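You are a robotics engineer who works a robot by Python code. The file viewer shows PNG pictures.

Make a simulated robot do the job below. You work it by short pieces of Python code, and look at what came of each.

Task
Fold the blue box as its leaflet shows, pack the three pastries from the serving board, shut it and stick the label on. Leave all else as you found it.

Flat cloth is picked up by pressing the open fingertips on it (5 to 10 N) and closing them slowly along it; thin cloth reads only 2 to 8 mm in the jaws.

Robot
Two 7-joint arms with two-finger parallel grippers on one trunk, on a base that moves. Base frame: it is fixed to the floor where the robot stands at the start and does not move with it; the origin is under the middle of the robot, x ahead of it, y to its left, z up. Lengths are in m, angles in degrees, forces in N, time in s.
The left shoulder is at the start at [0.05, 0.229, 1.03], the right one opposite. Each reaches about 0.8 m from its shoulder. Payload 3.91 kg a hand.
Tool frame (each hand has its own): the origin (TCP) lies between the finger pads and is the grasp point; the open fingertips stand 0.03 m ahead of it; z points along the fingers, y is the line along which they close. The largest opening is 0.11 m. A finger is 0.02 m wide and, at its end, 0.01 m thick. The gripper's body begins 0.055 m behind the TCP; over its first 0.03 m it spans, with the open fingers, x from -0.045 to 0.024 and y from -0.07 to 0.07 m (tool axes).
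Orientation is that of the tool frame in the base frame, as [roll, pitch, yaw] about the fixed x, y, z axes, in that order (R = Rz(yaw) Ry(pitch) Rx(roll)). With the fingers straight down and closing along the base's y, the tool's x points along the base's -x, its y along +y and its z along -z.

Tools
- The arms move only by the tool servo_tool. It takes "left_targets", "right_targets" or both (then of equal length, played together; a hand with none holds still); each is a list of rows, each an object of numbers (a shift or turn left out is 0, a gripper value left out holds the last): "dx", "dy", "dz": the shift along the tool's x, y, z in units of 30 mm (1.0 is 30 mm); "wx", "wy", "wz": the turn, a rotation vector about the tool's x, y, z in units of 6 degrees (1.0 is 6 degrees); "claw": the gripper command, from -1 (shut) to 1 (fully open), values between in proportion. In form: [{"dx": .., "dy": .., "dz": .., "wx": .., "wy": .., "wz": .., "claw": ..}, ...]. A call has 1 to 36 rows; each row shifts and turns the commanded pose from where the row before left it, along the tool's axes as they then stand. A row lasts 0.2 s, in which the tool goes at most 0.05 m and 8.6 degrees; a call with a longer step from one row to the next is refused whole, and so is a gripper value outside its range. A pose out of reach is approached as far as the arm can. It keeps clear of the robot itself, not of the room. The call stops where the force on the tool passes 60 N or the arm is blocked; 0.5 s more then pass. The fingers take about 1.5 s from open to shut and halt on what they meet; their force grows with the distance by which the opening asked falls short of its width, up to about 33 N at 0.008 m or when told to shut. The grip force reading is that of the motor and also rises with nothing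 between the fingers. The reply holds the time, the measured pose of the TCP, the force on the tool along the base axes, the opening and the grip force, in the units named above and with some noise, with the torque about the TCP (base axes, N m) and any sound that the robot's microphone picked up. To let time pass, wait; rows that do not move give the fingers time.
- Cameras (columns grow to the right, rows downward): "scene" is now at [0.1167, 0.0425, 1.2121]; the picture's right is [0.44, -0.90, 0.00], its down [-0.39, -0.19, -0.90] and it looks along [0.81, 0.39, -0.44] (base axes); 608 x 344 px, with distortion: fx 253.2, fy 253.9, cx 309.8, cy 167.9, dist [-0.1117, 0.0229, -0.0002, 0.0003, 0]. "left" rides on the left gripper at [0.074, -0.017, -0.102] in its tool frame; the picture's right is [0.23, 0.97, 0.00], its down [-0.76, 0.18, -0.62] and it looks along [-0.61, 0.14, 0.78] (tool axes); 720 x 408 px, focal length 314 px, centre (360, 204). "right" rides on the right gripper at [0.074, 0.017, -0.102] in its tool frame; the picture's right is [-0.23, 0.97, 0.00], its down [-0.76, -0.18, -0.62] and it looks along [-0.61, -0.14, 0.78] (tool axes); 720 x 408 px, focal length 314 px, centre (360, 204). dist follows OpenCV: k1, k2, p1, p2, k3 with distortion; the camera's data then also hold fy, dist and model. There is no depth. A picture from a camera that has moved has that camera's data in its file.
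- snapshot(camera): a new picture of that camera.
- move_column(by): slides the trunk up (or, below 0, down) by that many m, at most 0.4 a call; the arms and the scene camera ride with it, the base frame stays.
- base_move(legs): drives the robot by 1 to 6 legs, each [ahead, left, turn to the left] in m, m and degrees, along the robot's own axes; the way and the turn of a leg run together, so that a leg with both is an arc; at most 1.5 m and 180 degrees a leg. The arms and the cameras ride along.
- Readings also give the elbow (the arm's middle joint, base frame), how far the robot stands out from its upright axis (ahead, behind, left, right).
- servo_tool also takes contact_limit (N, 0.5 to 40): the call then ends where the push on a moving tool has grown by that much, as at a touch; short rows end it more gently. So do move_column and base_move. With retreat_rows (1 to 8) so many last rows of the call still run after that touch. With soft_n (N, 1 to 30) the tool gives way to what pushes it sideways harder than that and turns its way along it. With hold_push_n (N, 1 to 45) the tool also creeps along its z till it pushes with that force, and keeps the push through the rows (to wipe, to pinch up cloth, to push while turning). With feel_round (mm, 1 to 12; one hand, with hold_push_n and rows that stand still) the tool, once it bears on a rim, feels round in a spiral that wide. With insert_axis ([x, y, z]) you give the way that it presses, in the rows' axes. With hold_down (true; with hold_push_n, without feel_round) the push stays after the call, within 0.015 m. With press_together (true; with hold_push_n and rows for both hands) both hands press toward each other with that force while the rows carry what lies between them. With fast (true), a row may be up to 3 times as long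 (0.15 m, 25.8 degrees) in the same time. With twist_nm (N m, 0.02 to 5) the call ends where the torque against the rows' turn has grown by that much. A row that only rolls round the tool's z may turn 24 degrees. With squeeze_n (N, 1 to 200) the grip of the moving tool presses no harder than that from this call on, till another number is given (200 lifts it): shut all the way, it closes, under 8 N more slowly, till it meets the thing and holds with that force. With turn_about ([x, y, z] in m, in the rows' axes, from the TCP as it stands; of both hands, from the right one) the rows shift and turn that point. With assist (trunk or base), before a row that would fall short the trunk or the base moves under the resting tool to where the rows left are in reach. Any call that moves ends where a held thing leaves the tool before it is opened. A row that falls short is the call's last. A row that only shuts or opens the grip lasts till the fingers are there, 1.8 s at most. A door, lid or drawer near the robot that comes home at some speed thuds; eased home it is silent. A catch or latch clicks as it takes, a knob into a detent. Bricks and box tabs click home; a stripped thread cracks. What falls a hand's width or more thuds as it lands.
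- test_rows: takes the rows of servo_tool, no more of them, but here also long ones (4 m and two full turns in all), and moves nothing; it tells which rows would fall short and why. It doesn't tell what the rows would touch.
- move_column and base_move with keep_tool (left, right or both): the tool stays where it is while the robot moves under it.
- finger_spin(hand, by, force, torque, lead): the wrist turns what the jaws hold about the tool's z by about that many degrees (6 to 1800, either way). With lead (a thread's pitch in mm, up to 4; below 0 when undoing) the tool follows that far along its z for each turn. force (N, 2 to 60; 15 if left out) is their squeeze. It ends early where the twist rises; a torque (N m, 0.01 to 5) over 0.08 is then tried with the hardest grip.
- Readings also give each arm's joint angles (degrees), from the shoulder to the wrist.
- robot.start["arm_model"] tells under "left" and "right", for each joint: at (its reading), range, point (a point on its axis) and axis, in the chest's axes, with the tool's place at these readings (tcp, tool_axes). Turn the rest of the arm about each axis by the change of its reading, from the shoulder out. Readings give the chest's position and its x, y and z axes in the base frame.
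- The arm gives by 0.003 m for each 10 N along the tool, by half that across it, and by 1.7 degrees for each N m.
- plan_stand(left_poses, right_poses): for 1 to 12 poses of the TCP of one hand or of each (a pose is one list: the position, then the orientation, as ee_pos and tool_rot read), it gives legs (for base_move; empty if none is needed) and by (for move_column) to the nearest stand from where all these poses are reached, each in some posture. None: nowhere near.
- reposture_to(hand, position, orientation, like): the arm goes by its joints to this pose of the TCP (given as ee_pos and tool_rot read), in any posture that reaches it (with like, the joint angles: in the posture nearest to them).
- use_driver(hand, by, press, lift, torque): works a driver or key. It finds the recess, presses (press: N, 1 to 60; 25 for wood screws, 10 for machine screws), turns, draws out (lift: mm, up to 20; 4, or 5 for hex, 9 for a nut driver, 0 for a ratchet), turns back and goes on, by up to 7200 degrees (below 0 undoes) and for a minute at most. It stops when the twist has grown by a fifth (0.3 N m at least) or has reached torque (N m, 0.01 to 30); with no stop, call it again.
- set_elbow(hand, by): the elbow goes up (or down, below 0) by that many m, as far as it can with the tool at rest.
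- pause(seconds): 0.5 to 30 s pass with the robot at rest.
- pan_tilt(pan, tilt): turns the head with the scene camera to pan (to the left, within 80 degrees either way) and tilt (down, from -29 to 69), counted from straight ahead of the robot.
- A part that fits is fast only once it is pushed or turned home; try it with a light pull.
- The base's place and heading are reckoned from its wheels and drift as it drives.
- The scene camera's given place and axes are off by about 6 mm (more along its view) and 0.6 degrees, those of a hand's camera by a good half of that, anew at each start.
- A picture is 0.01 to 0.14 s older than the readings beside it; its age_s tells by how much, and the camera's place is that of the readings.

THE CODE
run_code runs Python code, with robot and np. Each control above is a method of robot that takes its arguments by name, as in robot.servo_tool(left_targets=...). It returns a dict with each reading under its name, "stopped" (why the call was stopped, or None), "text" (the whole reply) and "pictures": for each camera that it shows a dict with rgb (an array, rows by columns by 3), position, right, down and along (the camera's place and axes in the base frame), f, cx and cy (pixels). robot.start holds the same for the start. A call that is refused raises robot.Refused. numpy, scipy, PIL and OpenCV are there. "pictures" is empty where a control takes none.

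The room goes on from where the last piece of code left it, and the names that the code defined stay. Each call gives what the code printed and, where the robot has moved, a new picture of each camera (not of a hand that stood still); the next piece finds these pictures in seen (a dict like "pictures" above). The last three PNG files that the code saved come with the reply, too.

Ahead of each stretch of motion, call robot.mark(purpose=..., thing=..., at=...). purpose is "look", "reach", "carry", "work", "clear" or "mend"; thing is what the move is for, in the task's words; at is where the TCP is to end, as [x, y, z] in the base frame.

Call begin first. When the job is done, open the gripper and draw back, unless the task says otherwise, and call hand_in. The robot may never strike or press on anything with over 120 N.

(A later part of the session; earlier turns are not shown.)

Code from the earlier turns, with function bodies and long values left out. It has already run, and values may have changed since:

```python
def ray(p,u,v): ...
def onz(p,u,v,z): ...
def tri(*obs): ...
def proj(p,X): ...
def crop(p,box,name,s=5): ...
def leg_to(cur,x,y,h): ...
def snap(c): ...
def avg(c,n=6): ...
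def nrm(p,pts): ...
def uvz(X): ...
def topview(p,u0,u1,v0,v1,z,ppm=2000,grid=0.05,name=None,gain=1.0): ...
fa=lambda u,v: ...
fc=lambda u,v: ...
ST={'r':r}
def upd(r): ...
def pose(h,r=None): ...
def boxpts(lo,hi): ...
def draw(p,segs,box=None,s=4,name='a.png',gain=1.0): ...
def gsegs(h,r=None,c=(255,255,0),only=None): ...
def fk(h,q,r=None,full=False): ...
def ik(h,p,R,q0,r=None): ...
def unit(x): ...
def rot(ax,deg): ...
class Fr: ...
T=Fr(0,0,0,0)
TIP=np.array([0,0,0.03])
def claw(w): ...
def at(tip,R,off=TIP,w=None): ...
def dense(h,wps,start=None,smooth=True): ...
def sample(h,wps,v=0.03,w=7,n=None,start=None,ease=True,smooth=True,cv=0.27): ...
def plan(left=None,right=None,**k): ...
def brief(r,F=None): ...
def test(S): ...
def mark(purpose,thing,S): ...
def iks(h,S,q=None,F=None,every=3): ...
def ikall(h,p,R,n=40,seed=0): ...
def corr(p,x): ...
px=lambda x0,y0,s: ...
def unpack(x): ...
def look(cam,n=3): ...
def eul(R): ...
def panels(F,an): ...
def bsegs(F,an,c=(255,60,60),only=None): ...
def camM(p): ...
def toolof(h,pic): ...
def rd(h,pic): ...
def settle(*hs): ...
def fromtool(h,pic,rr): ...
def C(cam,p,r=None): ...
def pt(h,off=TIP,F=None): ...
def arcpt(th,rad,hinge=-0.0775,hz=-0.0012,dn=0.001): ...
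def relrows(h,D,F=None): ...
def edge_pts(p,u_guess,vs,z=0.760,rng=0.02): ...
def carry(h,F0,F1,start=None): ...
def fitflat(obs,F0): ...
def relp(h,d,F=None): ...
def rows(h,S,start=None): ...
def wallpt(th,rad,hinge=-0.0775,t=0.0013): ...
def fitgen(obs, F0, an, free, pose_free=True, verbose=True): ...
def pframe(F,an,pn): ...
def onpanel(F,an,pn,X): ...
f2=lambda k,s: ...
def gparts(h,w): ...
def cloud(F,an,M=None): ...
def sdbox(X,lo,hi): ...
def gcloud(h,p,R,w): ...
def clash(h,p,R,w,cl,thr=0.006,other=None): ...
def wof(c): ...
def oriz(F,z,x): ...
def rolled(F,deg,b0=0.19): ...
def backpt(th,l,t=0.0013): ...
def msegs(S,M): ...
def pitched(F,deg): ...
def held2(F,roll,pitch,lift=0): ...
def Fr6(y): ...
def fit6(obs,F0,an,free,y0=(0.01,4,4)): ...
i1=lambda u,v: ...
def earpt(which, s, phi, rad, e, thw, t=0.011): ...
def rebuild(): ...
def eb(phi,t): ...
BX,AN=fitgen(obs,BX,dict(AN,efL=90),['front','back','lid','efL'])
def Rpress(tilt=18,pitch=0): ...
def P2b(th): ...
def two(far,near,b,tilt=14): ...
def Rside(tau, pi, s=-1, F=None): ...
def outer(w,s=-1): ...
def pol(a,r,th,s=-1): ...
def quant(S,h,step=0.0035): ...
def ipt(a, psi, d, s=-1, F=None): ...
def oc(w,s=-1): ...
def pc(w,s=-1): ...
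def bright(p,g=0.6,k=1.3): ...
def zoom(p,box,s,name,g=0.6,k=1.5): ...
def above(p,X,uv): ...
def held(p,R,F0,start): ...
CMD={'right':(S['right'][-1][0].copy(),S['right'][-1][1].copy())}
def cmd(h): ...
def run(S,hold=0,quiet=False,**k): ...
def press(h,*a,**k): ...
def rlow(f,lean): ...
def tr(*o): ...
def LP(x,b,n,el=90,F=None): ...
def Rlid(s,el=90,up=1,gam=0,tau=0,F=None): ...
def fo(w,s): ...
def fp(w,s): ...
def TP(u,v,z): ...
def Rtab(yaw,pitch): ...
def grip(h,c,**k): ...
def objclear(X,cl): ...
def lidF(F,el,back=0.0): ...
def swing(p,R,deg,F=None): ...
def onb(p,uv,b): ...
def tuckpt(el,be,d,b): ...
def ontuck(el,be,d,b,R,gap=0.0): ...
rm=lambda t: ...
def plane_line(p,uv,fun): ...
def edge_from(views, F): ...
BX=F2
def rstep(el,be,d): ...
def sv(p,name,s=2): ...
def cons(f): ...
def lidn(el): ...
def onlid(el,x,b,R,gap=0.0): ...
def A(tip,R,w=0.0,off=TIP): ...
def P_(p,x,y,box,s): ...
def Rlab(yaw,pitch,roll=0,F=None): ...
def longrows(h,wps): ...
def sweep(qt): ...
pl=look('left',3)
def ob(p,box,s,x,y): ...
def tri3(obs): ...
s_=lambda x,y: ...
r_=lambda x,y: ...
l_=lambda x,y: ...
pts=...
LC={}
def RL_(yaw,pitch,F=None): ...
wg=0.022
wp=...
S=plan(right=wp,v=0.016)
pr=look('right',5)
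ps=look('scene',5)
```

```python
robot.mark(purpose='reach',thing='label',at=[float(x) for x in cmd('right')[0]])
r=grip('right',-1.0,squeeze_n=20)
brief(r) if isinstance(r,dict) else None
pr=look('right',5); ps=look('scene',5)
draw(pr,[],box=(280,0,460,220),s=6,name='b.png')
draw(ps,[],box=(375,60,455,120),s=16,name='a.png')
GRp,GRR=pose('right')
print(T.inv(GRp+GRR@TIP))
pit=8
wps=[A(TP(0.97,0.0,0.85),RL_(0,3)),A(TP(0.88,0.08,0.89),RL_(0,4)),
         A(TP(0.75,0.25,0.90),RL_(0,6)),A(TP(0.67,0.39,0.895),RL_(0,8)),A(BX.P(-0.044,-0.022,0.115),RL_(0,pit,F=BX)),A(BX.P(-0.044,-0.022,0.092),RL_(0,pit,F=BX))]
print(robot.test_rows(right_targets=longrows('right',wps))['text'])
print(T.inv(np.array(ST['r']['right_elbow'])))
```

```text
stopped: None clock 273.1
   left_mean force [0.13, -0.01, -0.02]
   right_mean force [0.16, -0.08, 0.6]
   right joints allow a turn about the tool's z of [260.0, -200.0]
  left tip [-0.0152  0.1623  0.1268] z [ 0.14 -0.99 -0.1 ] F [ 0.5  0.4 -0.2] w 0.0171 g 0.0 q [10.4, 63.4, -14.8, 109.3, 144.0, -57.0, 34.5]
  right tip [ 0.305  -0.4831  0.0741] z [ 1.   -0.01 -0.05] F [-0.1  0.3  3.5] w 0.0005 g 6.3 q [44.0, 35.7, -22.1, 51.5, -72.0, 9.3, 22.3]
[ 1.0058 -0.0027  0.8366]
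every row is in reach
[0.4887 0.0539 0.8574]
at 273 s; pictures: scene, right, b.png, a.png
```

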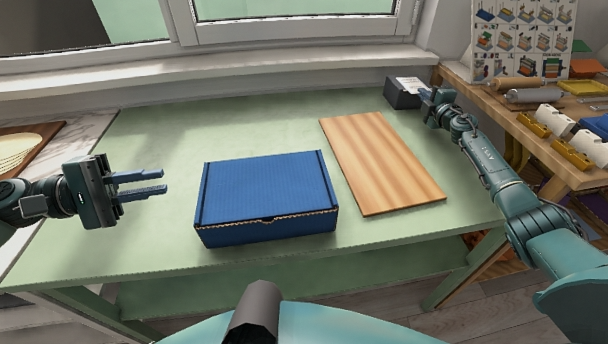

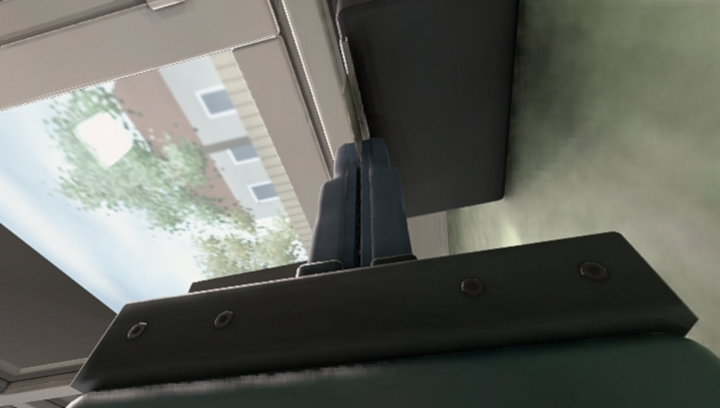

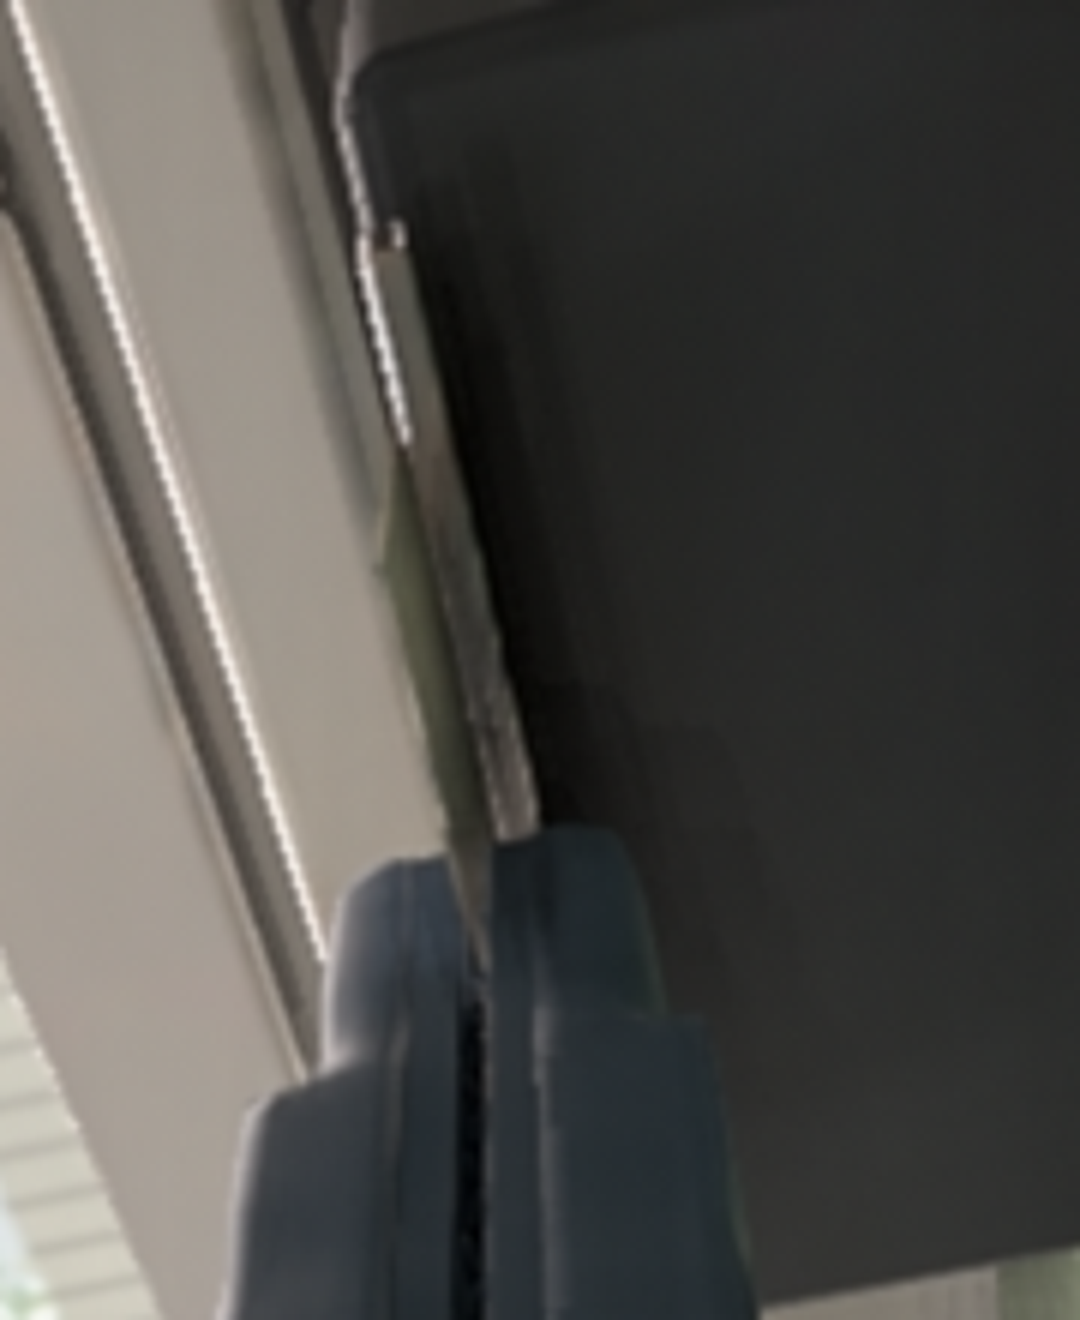

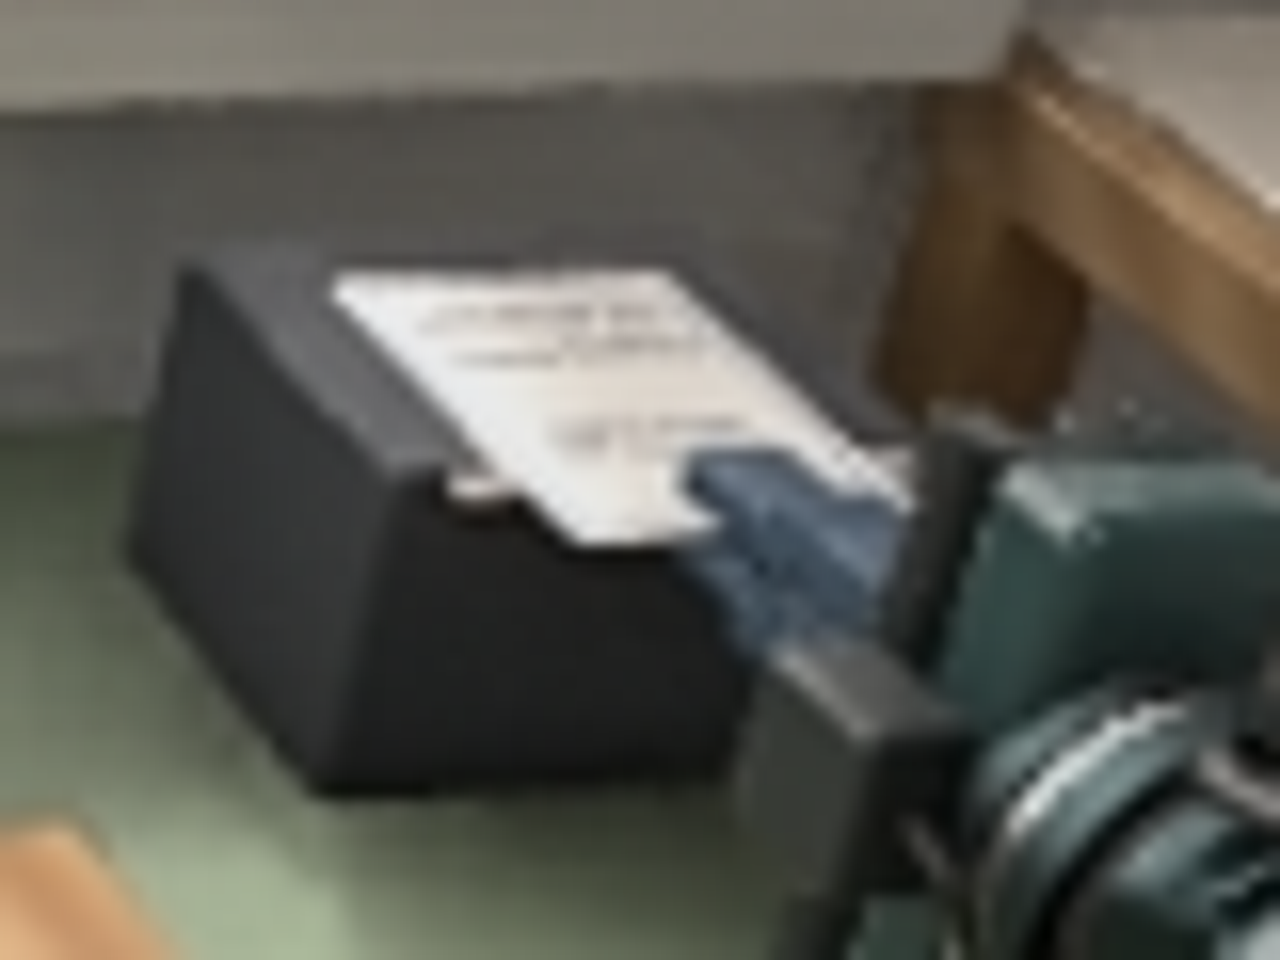

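```python
tp=[(1.0058,0.8355,3),(1.005,0.838,3),(1.003,0.842,3),(1.000,0.847,3),(0.996,0.853,3),(0.991,0.859,3),(0.985,0.864,3)]
S={'right':[A(TP(u,-0.002,z),RL_(0,p)) for u,z,p in tp]}
mark('carry','label',S)
r=run(S,hold=2,contact_limit=8)
print([l for l in r['text'].split('\n') if 'sound' in l.lower() or 'heard' in l.lower() or 'click' in l.lower()])
print(T.inv(pose('right')[0]+pose('right')[1]@TIP).round(4))
pr=look('right',5); ps=look('scene',5)
draw(pr,[],box=(280,0,460,220),s=6,name='b.png')
draw(ps,[],box=(375,60,455,120),s=16,name='a.png')
```

```text
stopped: None clock 275.4
   left_mean force [0.08, 0.21, 0.23]
   right_mean force [-0.35, -0.31, -0.22]
   right joints allow a turn about the tool's z of [360.0, -260.0]
  left tip [-0.015   0.1622  0.1266] z [ 0.14 -0.99 -0.1 ] F [ 0.2 -0.5  0.1] w 0.0171 g 0.1 q [10.4, 63.4, -14.8, 109.3, 144.0, -56.9, 34.5]
  right tip [ 0.2844 -0.4796  0.1018] z [ 1.   -0.01 -0.05] F [-0.3  0.2  0.1] w 0.0005 g 5.6 q [53.8, 52.5, -57.0, 63.5, -61.4, -6.2, 41.5]
[]
[0.9852 0.0004 0.8643]
at 275 s; pictures: scene, right, b.png, a.png
```

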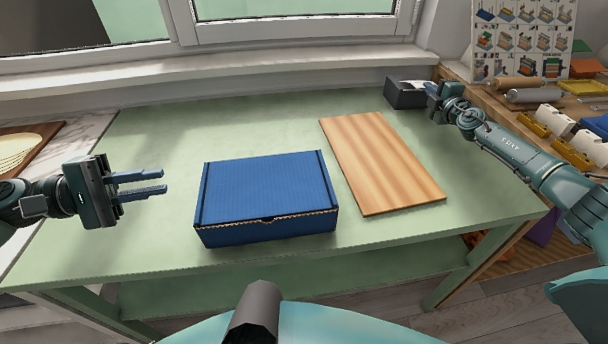

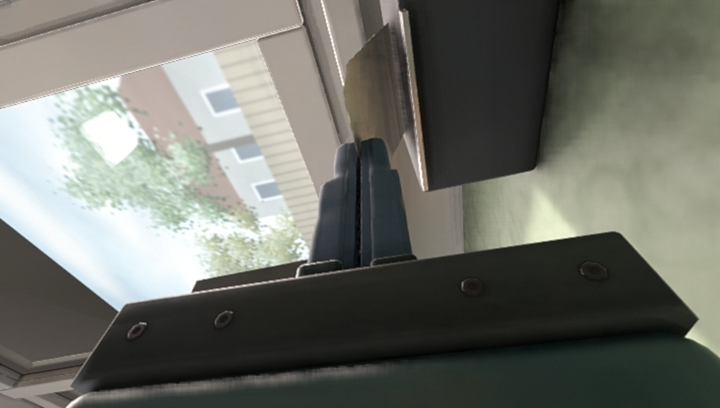

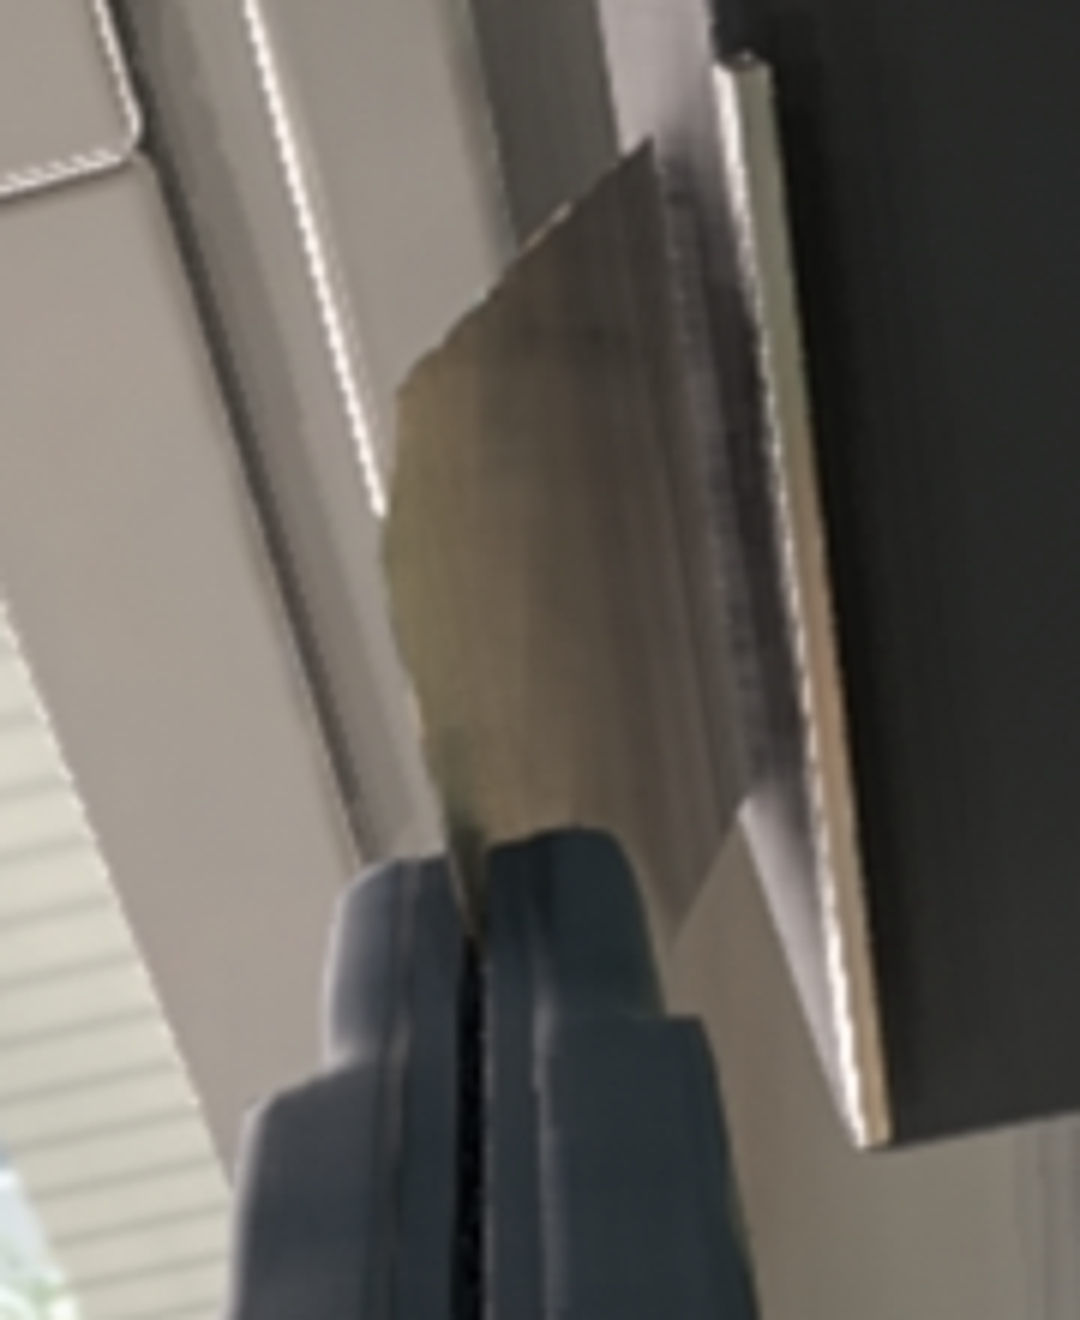

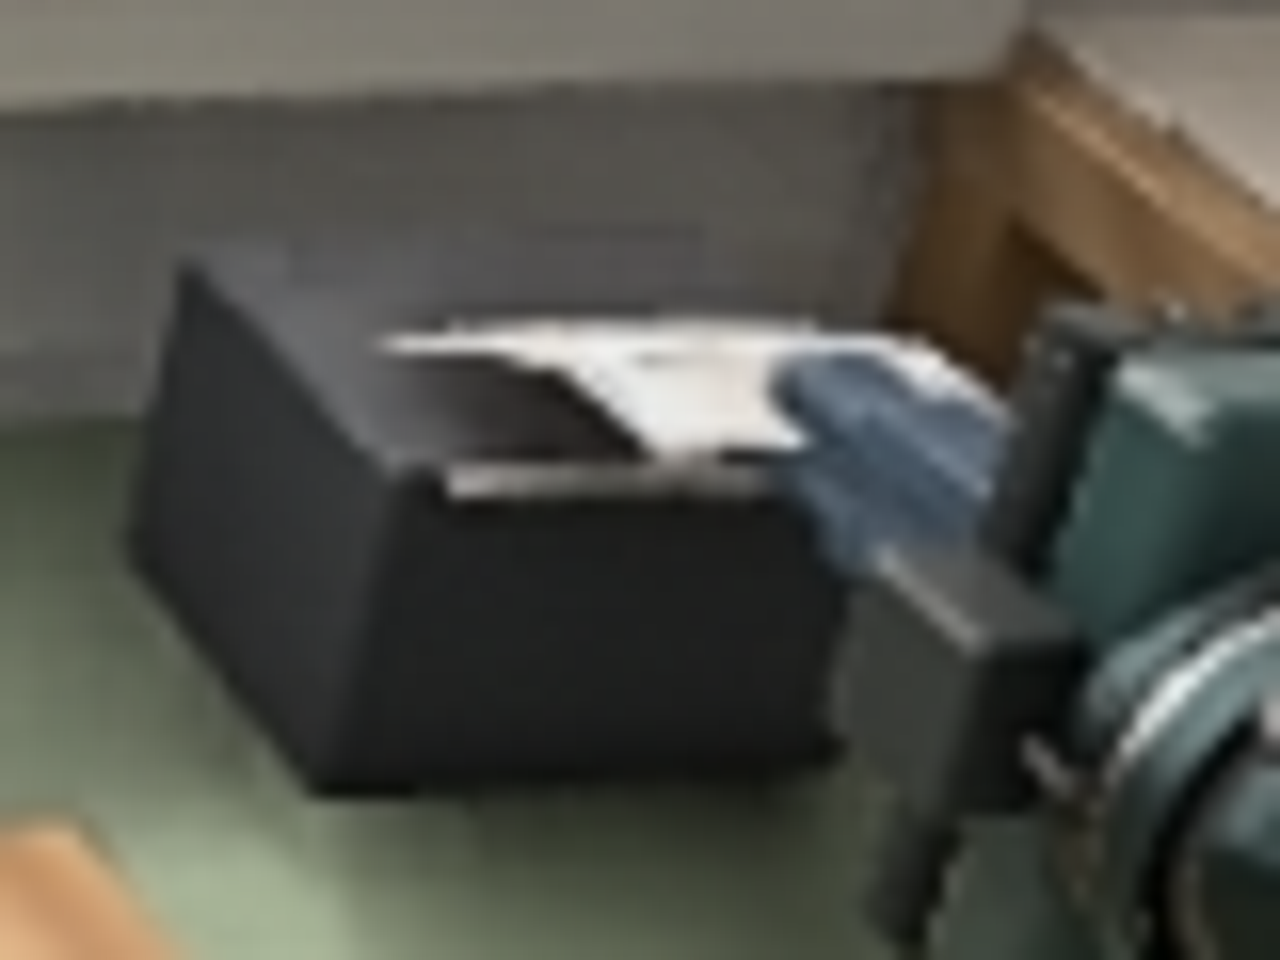

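```python
wp=[A(TP(0.968,0.003,0.900),RL_(0,2)),A(TP(0.925,0.045,0.930),RL_(0,1)),A(TP(0.80,0.22,0.94),RL_(0,0)),A(TP(0.70,0.385,0.935),RL_(0.5,0)),A(BX.P(-0.030,-0.022,0.155),RL_(0,0,F=BX))]
S=plan(right=wp,v=0.035)
print(len(S['right'])); test(S)
for pit in (10,20,28):
    wps=wp+[A(BX.P(-0.036,-0.022,0.115),RL_(0,0,F=BX)),A(BX.P(-0.043,-0.022,0.091),RL_(0,pit,F=BX)),A(BX.P(-0.068,-0.022,0.095),RL_(0,pit+8,F=BX)),A(BX.P(-0.09,-0.022,0.10),RL_(10,pit+22,F=BX))]
    print(pit,robot.test_rows(right_targets=longrows('right',wps))['text'])
```

```text
20
every row is in reach
10 right hand would fall short: row 8, 9 (row 8: the arm would meet the robot's body; short by 0.008 m and 3.0 degrees; the last pose is in reach with the trunk moved by 0.1 m; with assist the robot looks for a place from which the rows are in reach)
20 right hand would fall short: row 9 (row 9: the arm would meet the robot's body; short by 0.008 m and 7.0 degrees; another posture of the arm reaches the last pose; with assist the robot looks for a place from which the rows are in reach)
28 right hand would fall short: row 9 (row 9: the arm would meet the robot's body; short by 0.021 m and 18.0 degrees; another posture of the arm reaches the last pose; with assist the robot looks for a place from which the rows are in reach)
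at 275 s; pictures: scene
```

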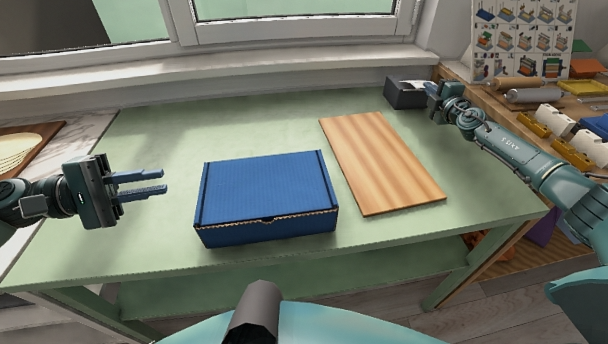

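```python
wp=[A(TP(0.977,0.001,0.885),RL_(0,2)),A(TP(0.962,0.012,0.915),RL_(0,1)),A(TP(0.952,0.025,0.928),RL_(0,0))]
S=plan(right=wp,v=0.022)
mark('carry','label',S)
r=run(S,hold=0,contact_limit=8)
pr=look('right',3); ps=look('scene',3)
draw(pr,[],box=(280,0,520,220),s=5,name='b.png')
draw(ps,[],box=(375,45,475,120),s=12,name='a.png')
```

```text
stopped: None clock 278.9
   right joints allow a turn about the tool's z of [360.0, -240.0]
  left tip [-0.0151  0.1621  0.1267] z [ 0.14 -0.99 -0.1 ] F [0.1 0.4 0. ] w 0.0171 g 0.1 q [10.4, 63.4, -14.8, 109.3, 144.0, -57.0, 34.5]
  right tip [ 0.2502 -0.4561  0.1653] z [ 1.   -0.02 -0.01] F [-0.1 -0.7  0. ] w 0.0005 g 6.8 q [68.3, 64.3, -77.5, 82.4, -34.0, -18.2, 27.0]
at 279 s; pictures: scene, right, b.png, a.png
```

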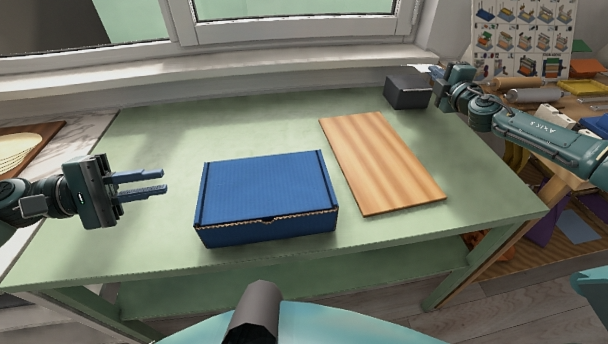

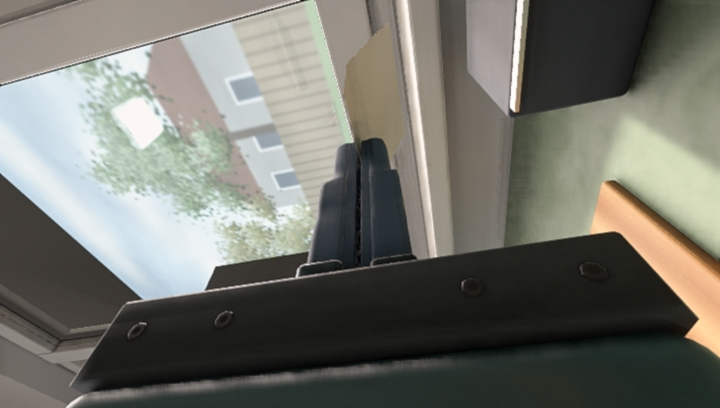

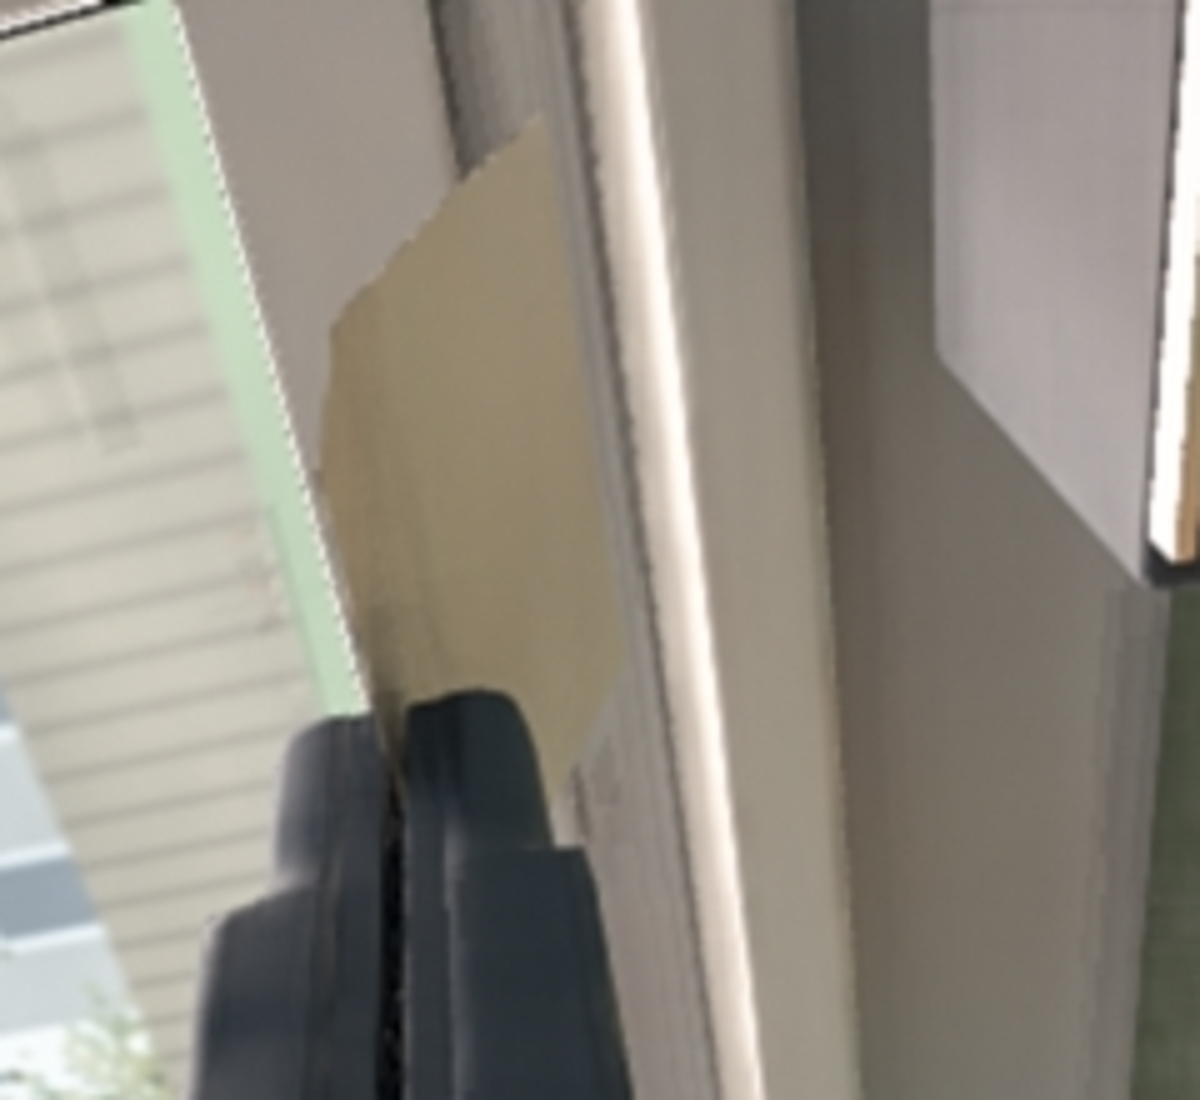

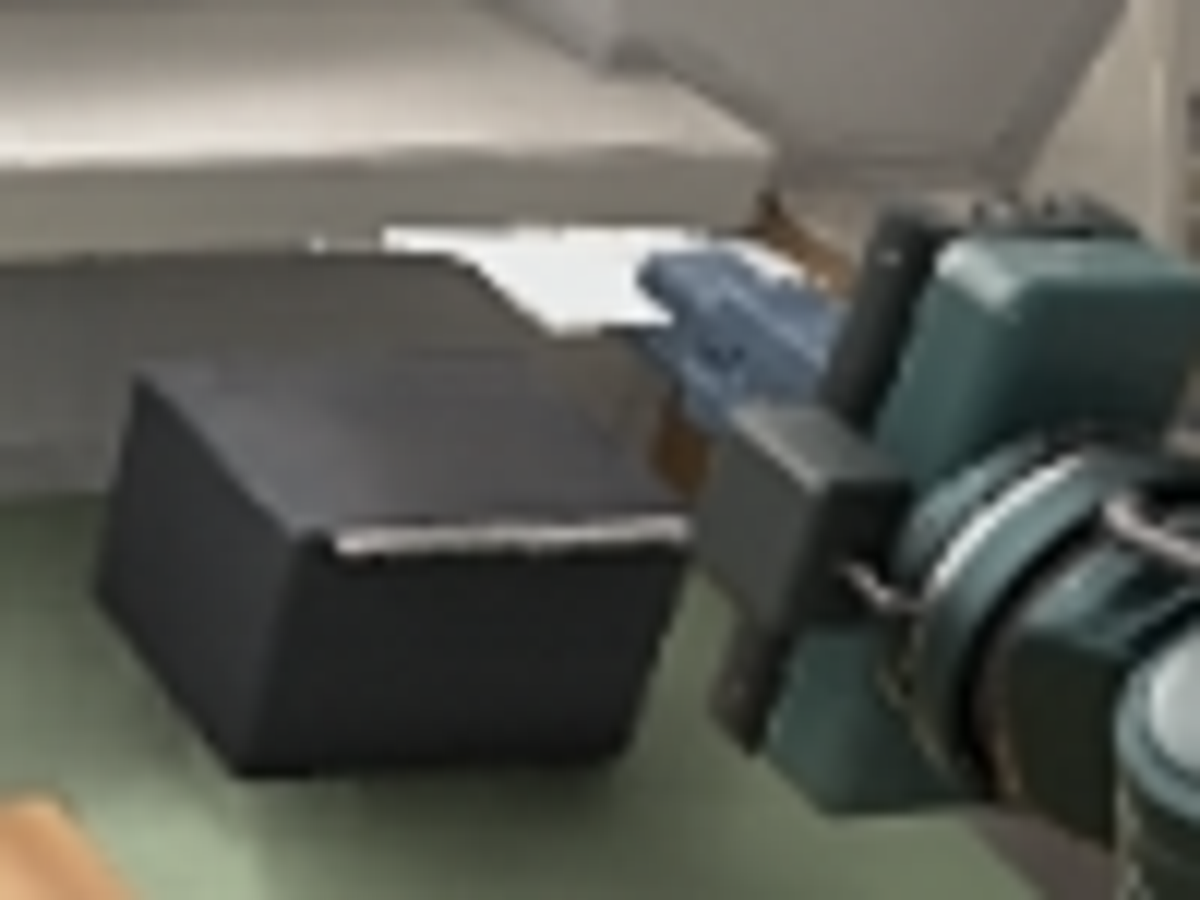

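```python
p,R=cmd('right')[:2]
hd=np.radians(-18.5); back=-0.09*np.array([np.cos(hd),np.sin(hd),0])
robot.mark(purpose='carry',thing='label',at=[float(x) for x in p+back])
r=robot.base_move(legs=[[-0.09,0,0]],keep_tool='left')
upd(r); print(r['text'])
for h in ('left','right'):
    CMD[h]=(pose(h)[0].copy(),pose(h)[1].copy())
    print(h,T.inv(pose(h)[0]+pose(h)[1]@TIP))
```

```text
clock: 281.4
left_ee_pos: [0.8403, 0.4374, 0.8922]
left_tool_rot: [-96.0, -24.1, 174.2]
left_ft_force: [-0.4, -0.6, 0.2]
left_torque: [-0.03, -0.01, 0.01]
left_width: 0.0171
left_grasp_force: 0.1
left_joint angles: [32.6, 50.2, -25.8, 88.6, 135.3, -66.2, 38.7]
left_elbow: [0.6105, 0.7752, 0.8667]
right_ee_pos: [0.8024, -0.2208, 0.9291]
right_tool_rot: [-90.2, 0.0, -107.0]
right_ft_force: [0.0, 0.1, -0.1]
right_torque: [0.0, -0.01, 0.01]
right_width: 0.0005
right_grasp_force: 6.7
right_joint angles: [68.2, 64.3, -77.4, 82.3, -34.1, -18.2, 27.0]
right_elbow: [0.3272, -0.1424, 0.9772]
trunk travel left (down, up): [-0.248, 0.255]
robot x, y, heading: [0.2969, 0.3924, -18.4]
stands out: [0.702, 0.295, 0.531, 0.56]
chest position: [0.2986, 0.3936, 1.0272]
chest axes: [[0.9491, -0.315, -0.0001], [0.315, 0.9491, 0.0], [0.0001, 0.0, 1.0]]
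head pan, tilt: [-8.1, 43.9]
left [0.678  0.6368 0.8893]
right [0.8618 0.0265 0.929 ]
at 281 s; pictures: scene, right
```

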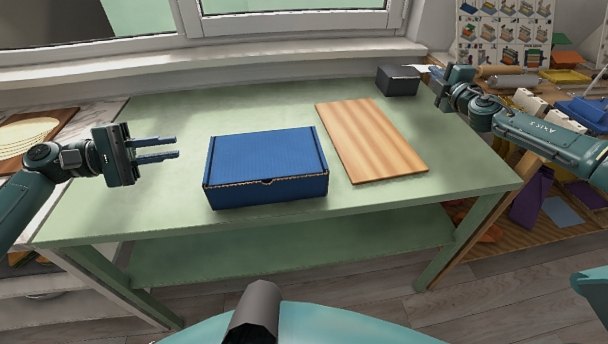

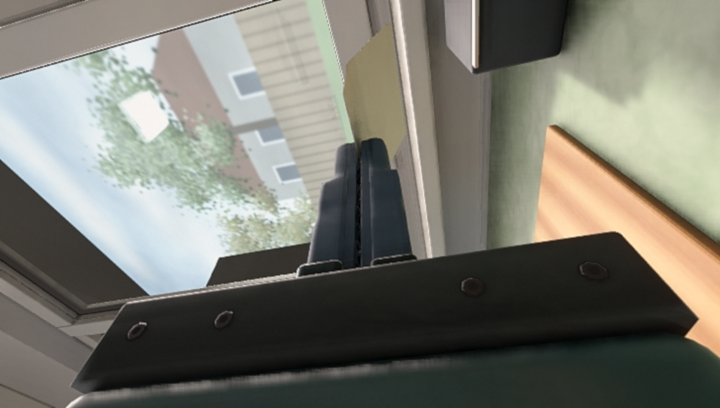

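```python
ps=look('scene',5); pl=look('left',5); pr=look('right',3)
an=dict(AN); an['lid']=90.6; an['tuck']=90; an['front']=86
def outline(F,c=(255,60,60)):
    P=F.P; sg=[]
    for s in (1,-1):
        q=[P(-0.0775,s*0.1214,0.0799),P(0.0775,s*0.1214,0.0799),P(0.0775,s*0.1214,-0.002),P(-0.0775,s*0.1214,-0.002)]
        sg+=[(q[i],q[(i+1)%4],c) for i in range(4)]
    sg+=[(P(-0.0789,0.118,-0.002),P(-0.0789,-0.118,-0.002),c),(P(0.078,0.11,0.078),P(0.078,-0.11,0.078),c),(P(-0.0745,0.11,0.074),P(-0.0745,-0.11,0.074),c)]
    return sg
print(bsegs(BX,an,only=['lid'])[0])
draw(ps,outline(BX),box=(190,115,340,220),s=9,name='a.png')
draw(pl,outline(BX),box=(300,0,600,260),s=4,name='b.png')
```

```text
(array([0.8453, 0.1223, 0.838 ]), array([0.7013, 0.1644, 0.8338]), (255, 60, 60))
at 281 s; pictures: a.png, b.png
```

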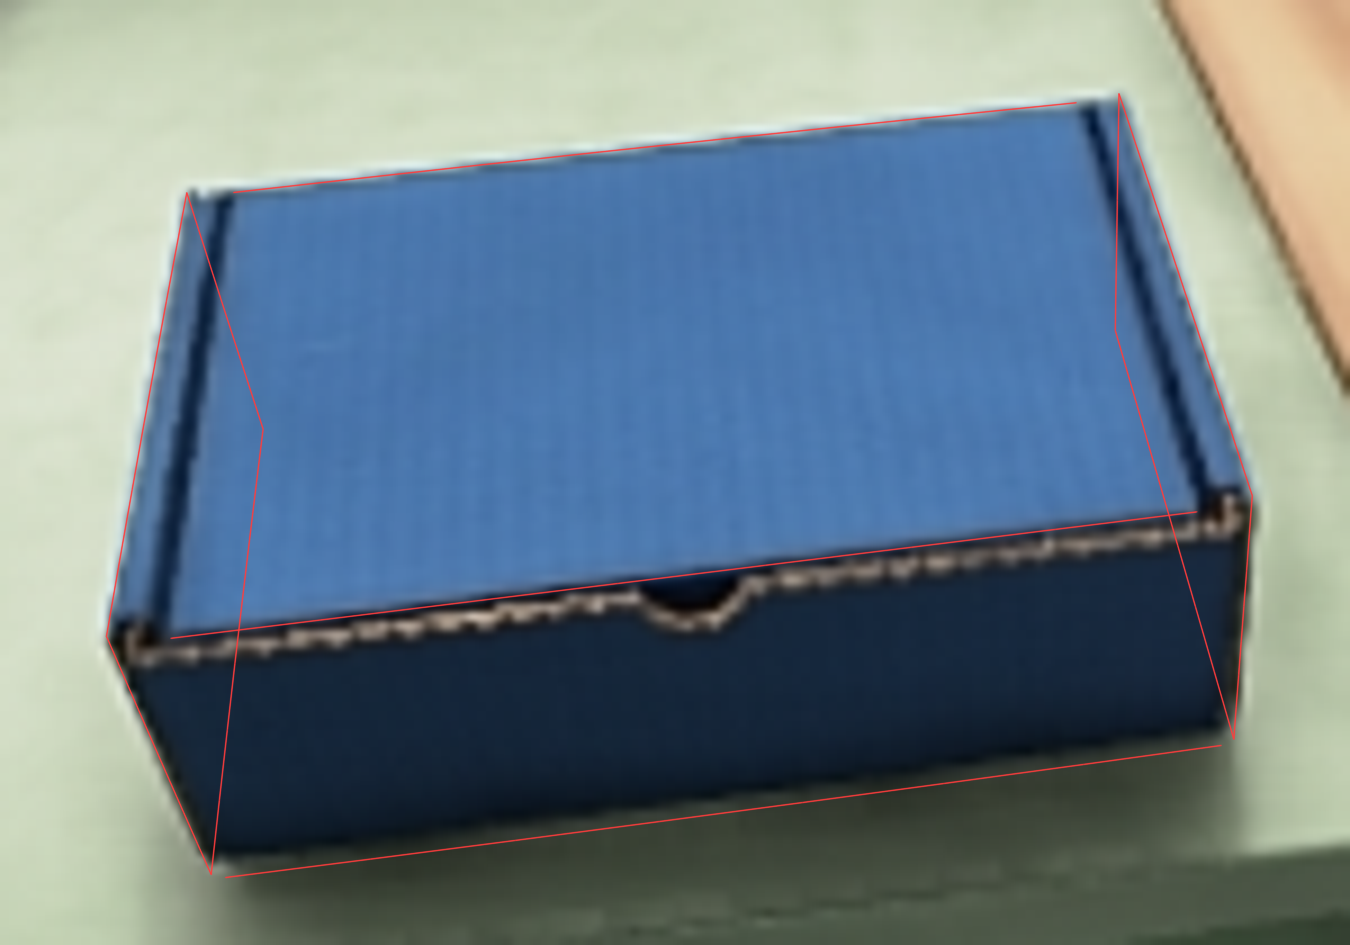

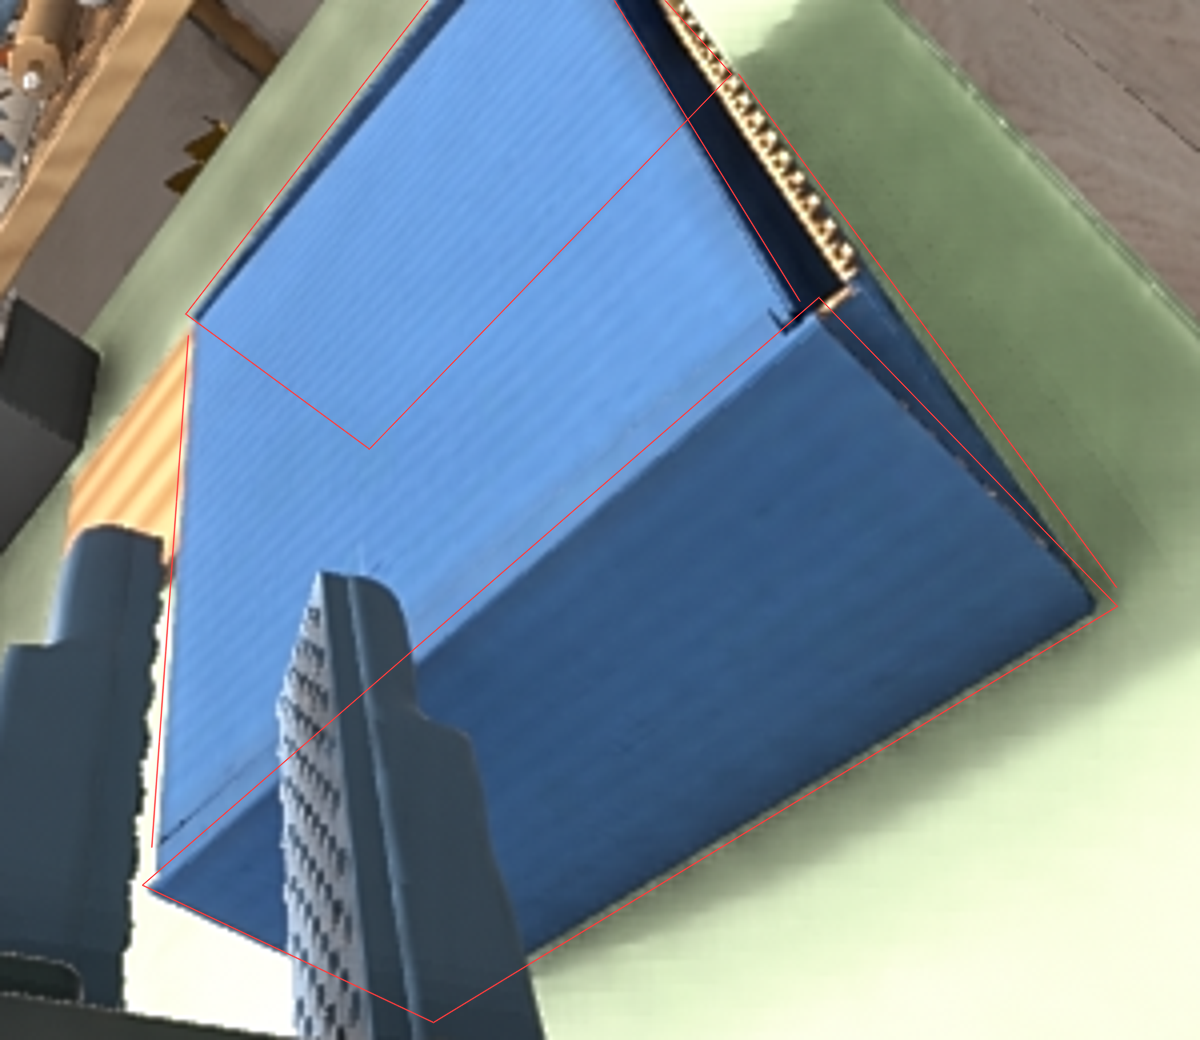

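```python
wp=[A(TP(0.80,0.14,0.932),RL_(0,0)),A(TP(0.71,0.31,0.928),RL_(0.5,0)),A(BX.P(-0.034,-0.05,0.148),RL_(0,0,F=BX)),A(BX.P(-0.0385,-0.022,0.124),RL_(0,0,F=BX))]
S=plan(right=wp,v=0.035)
print(len(S['right']))
wps=wp+[A(BX.P(-0.043,-0.022,0.091),RL_(0,12,F=BX)),A(BX.P(-0.075,-0.022,0.092),RL_(0,12,F=BX)),A(BX.P(-0.11,-0.022,0.07),RL_(0,12,F=BX))]
t=robot.test_rows(right_targets=longrows('right',wps))['text']; print(t)
t2=robot.test_rows(right_targets=rows('right',S['right']))['text'] if False else None
test(S)
```

```text
16
every row is in reach
every row is in reach
at 281 s; pictures: scene
```

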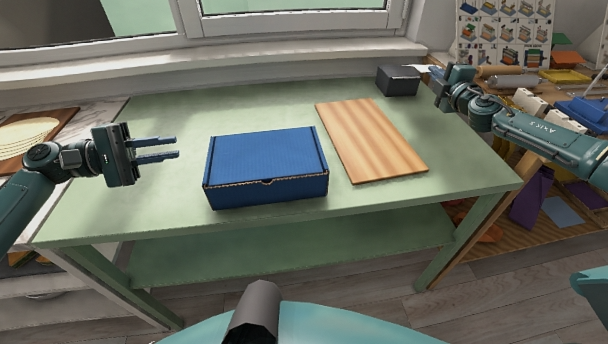

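```python
mark('carry','label',S)
r=run(S,hold=3)
ps=look('scene',5); pl=look('left',5); pr=look('right',5)
def labrect(F,a0=0.0015,b0=-0.022,h=0.0765,c=(255,255,0)):
    q=[F.P(a0+sa*0.061,b0+sb*0.0383,h+sa*0.0017) for sa,sb in ((1,1),(1,-1),(-1,-1),(-1,1))]
    return [(q[i],q[(i+1)%4],c) for i in range(4)]
draw(ps,labrect(BX),box=(190,100,340,220),s=9,name='a.png')
draw(pl,labrect(BX),box=(300,0,600,260),s=4,name='b.png')
draw(pr,labrect(BX),box=(280,0,560,260),s=4,name='c.png')
```

```text
stopped: None clock 285.2
   left_mean force [0.12, 0.12, 0.06]
   right_mean force [0.33, 0.15, -0.34]
   right joints allow a turn about the tool's z of [210.0, -240.0]
  left tip [-0.0131  0.1615  0.1271] z [ 0.14 -0.99 -0.1 ] F [-0.3 -0.8 -0.1] w 0.0171 g 0.1 q [32.6, 50.3, -25.8, 88.7, 135.3, -66.2, 38.8]
  right tip [-0.0376 -0.024   0.1218] z [ 1.  0. -0.] F [ 0.2  0.1 -0.8] w 0.0005 g 7.1 q [61.9, 18.3, -94.5, 120.3, -30.0, -100.3, -2.1]
at 285 s; pictures: scene, right, a.png, b.png, c.png
```

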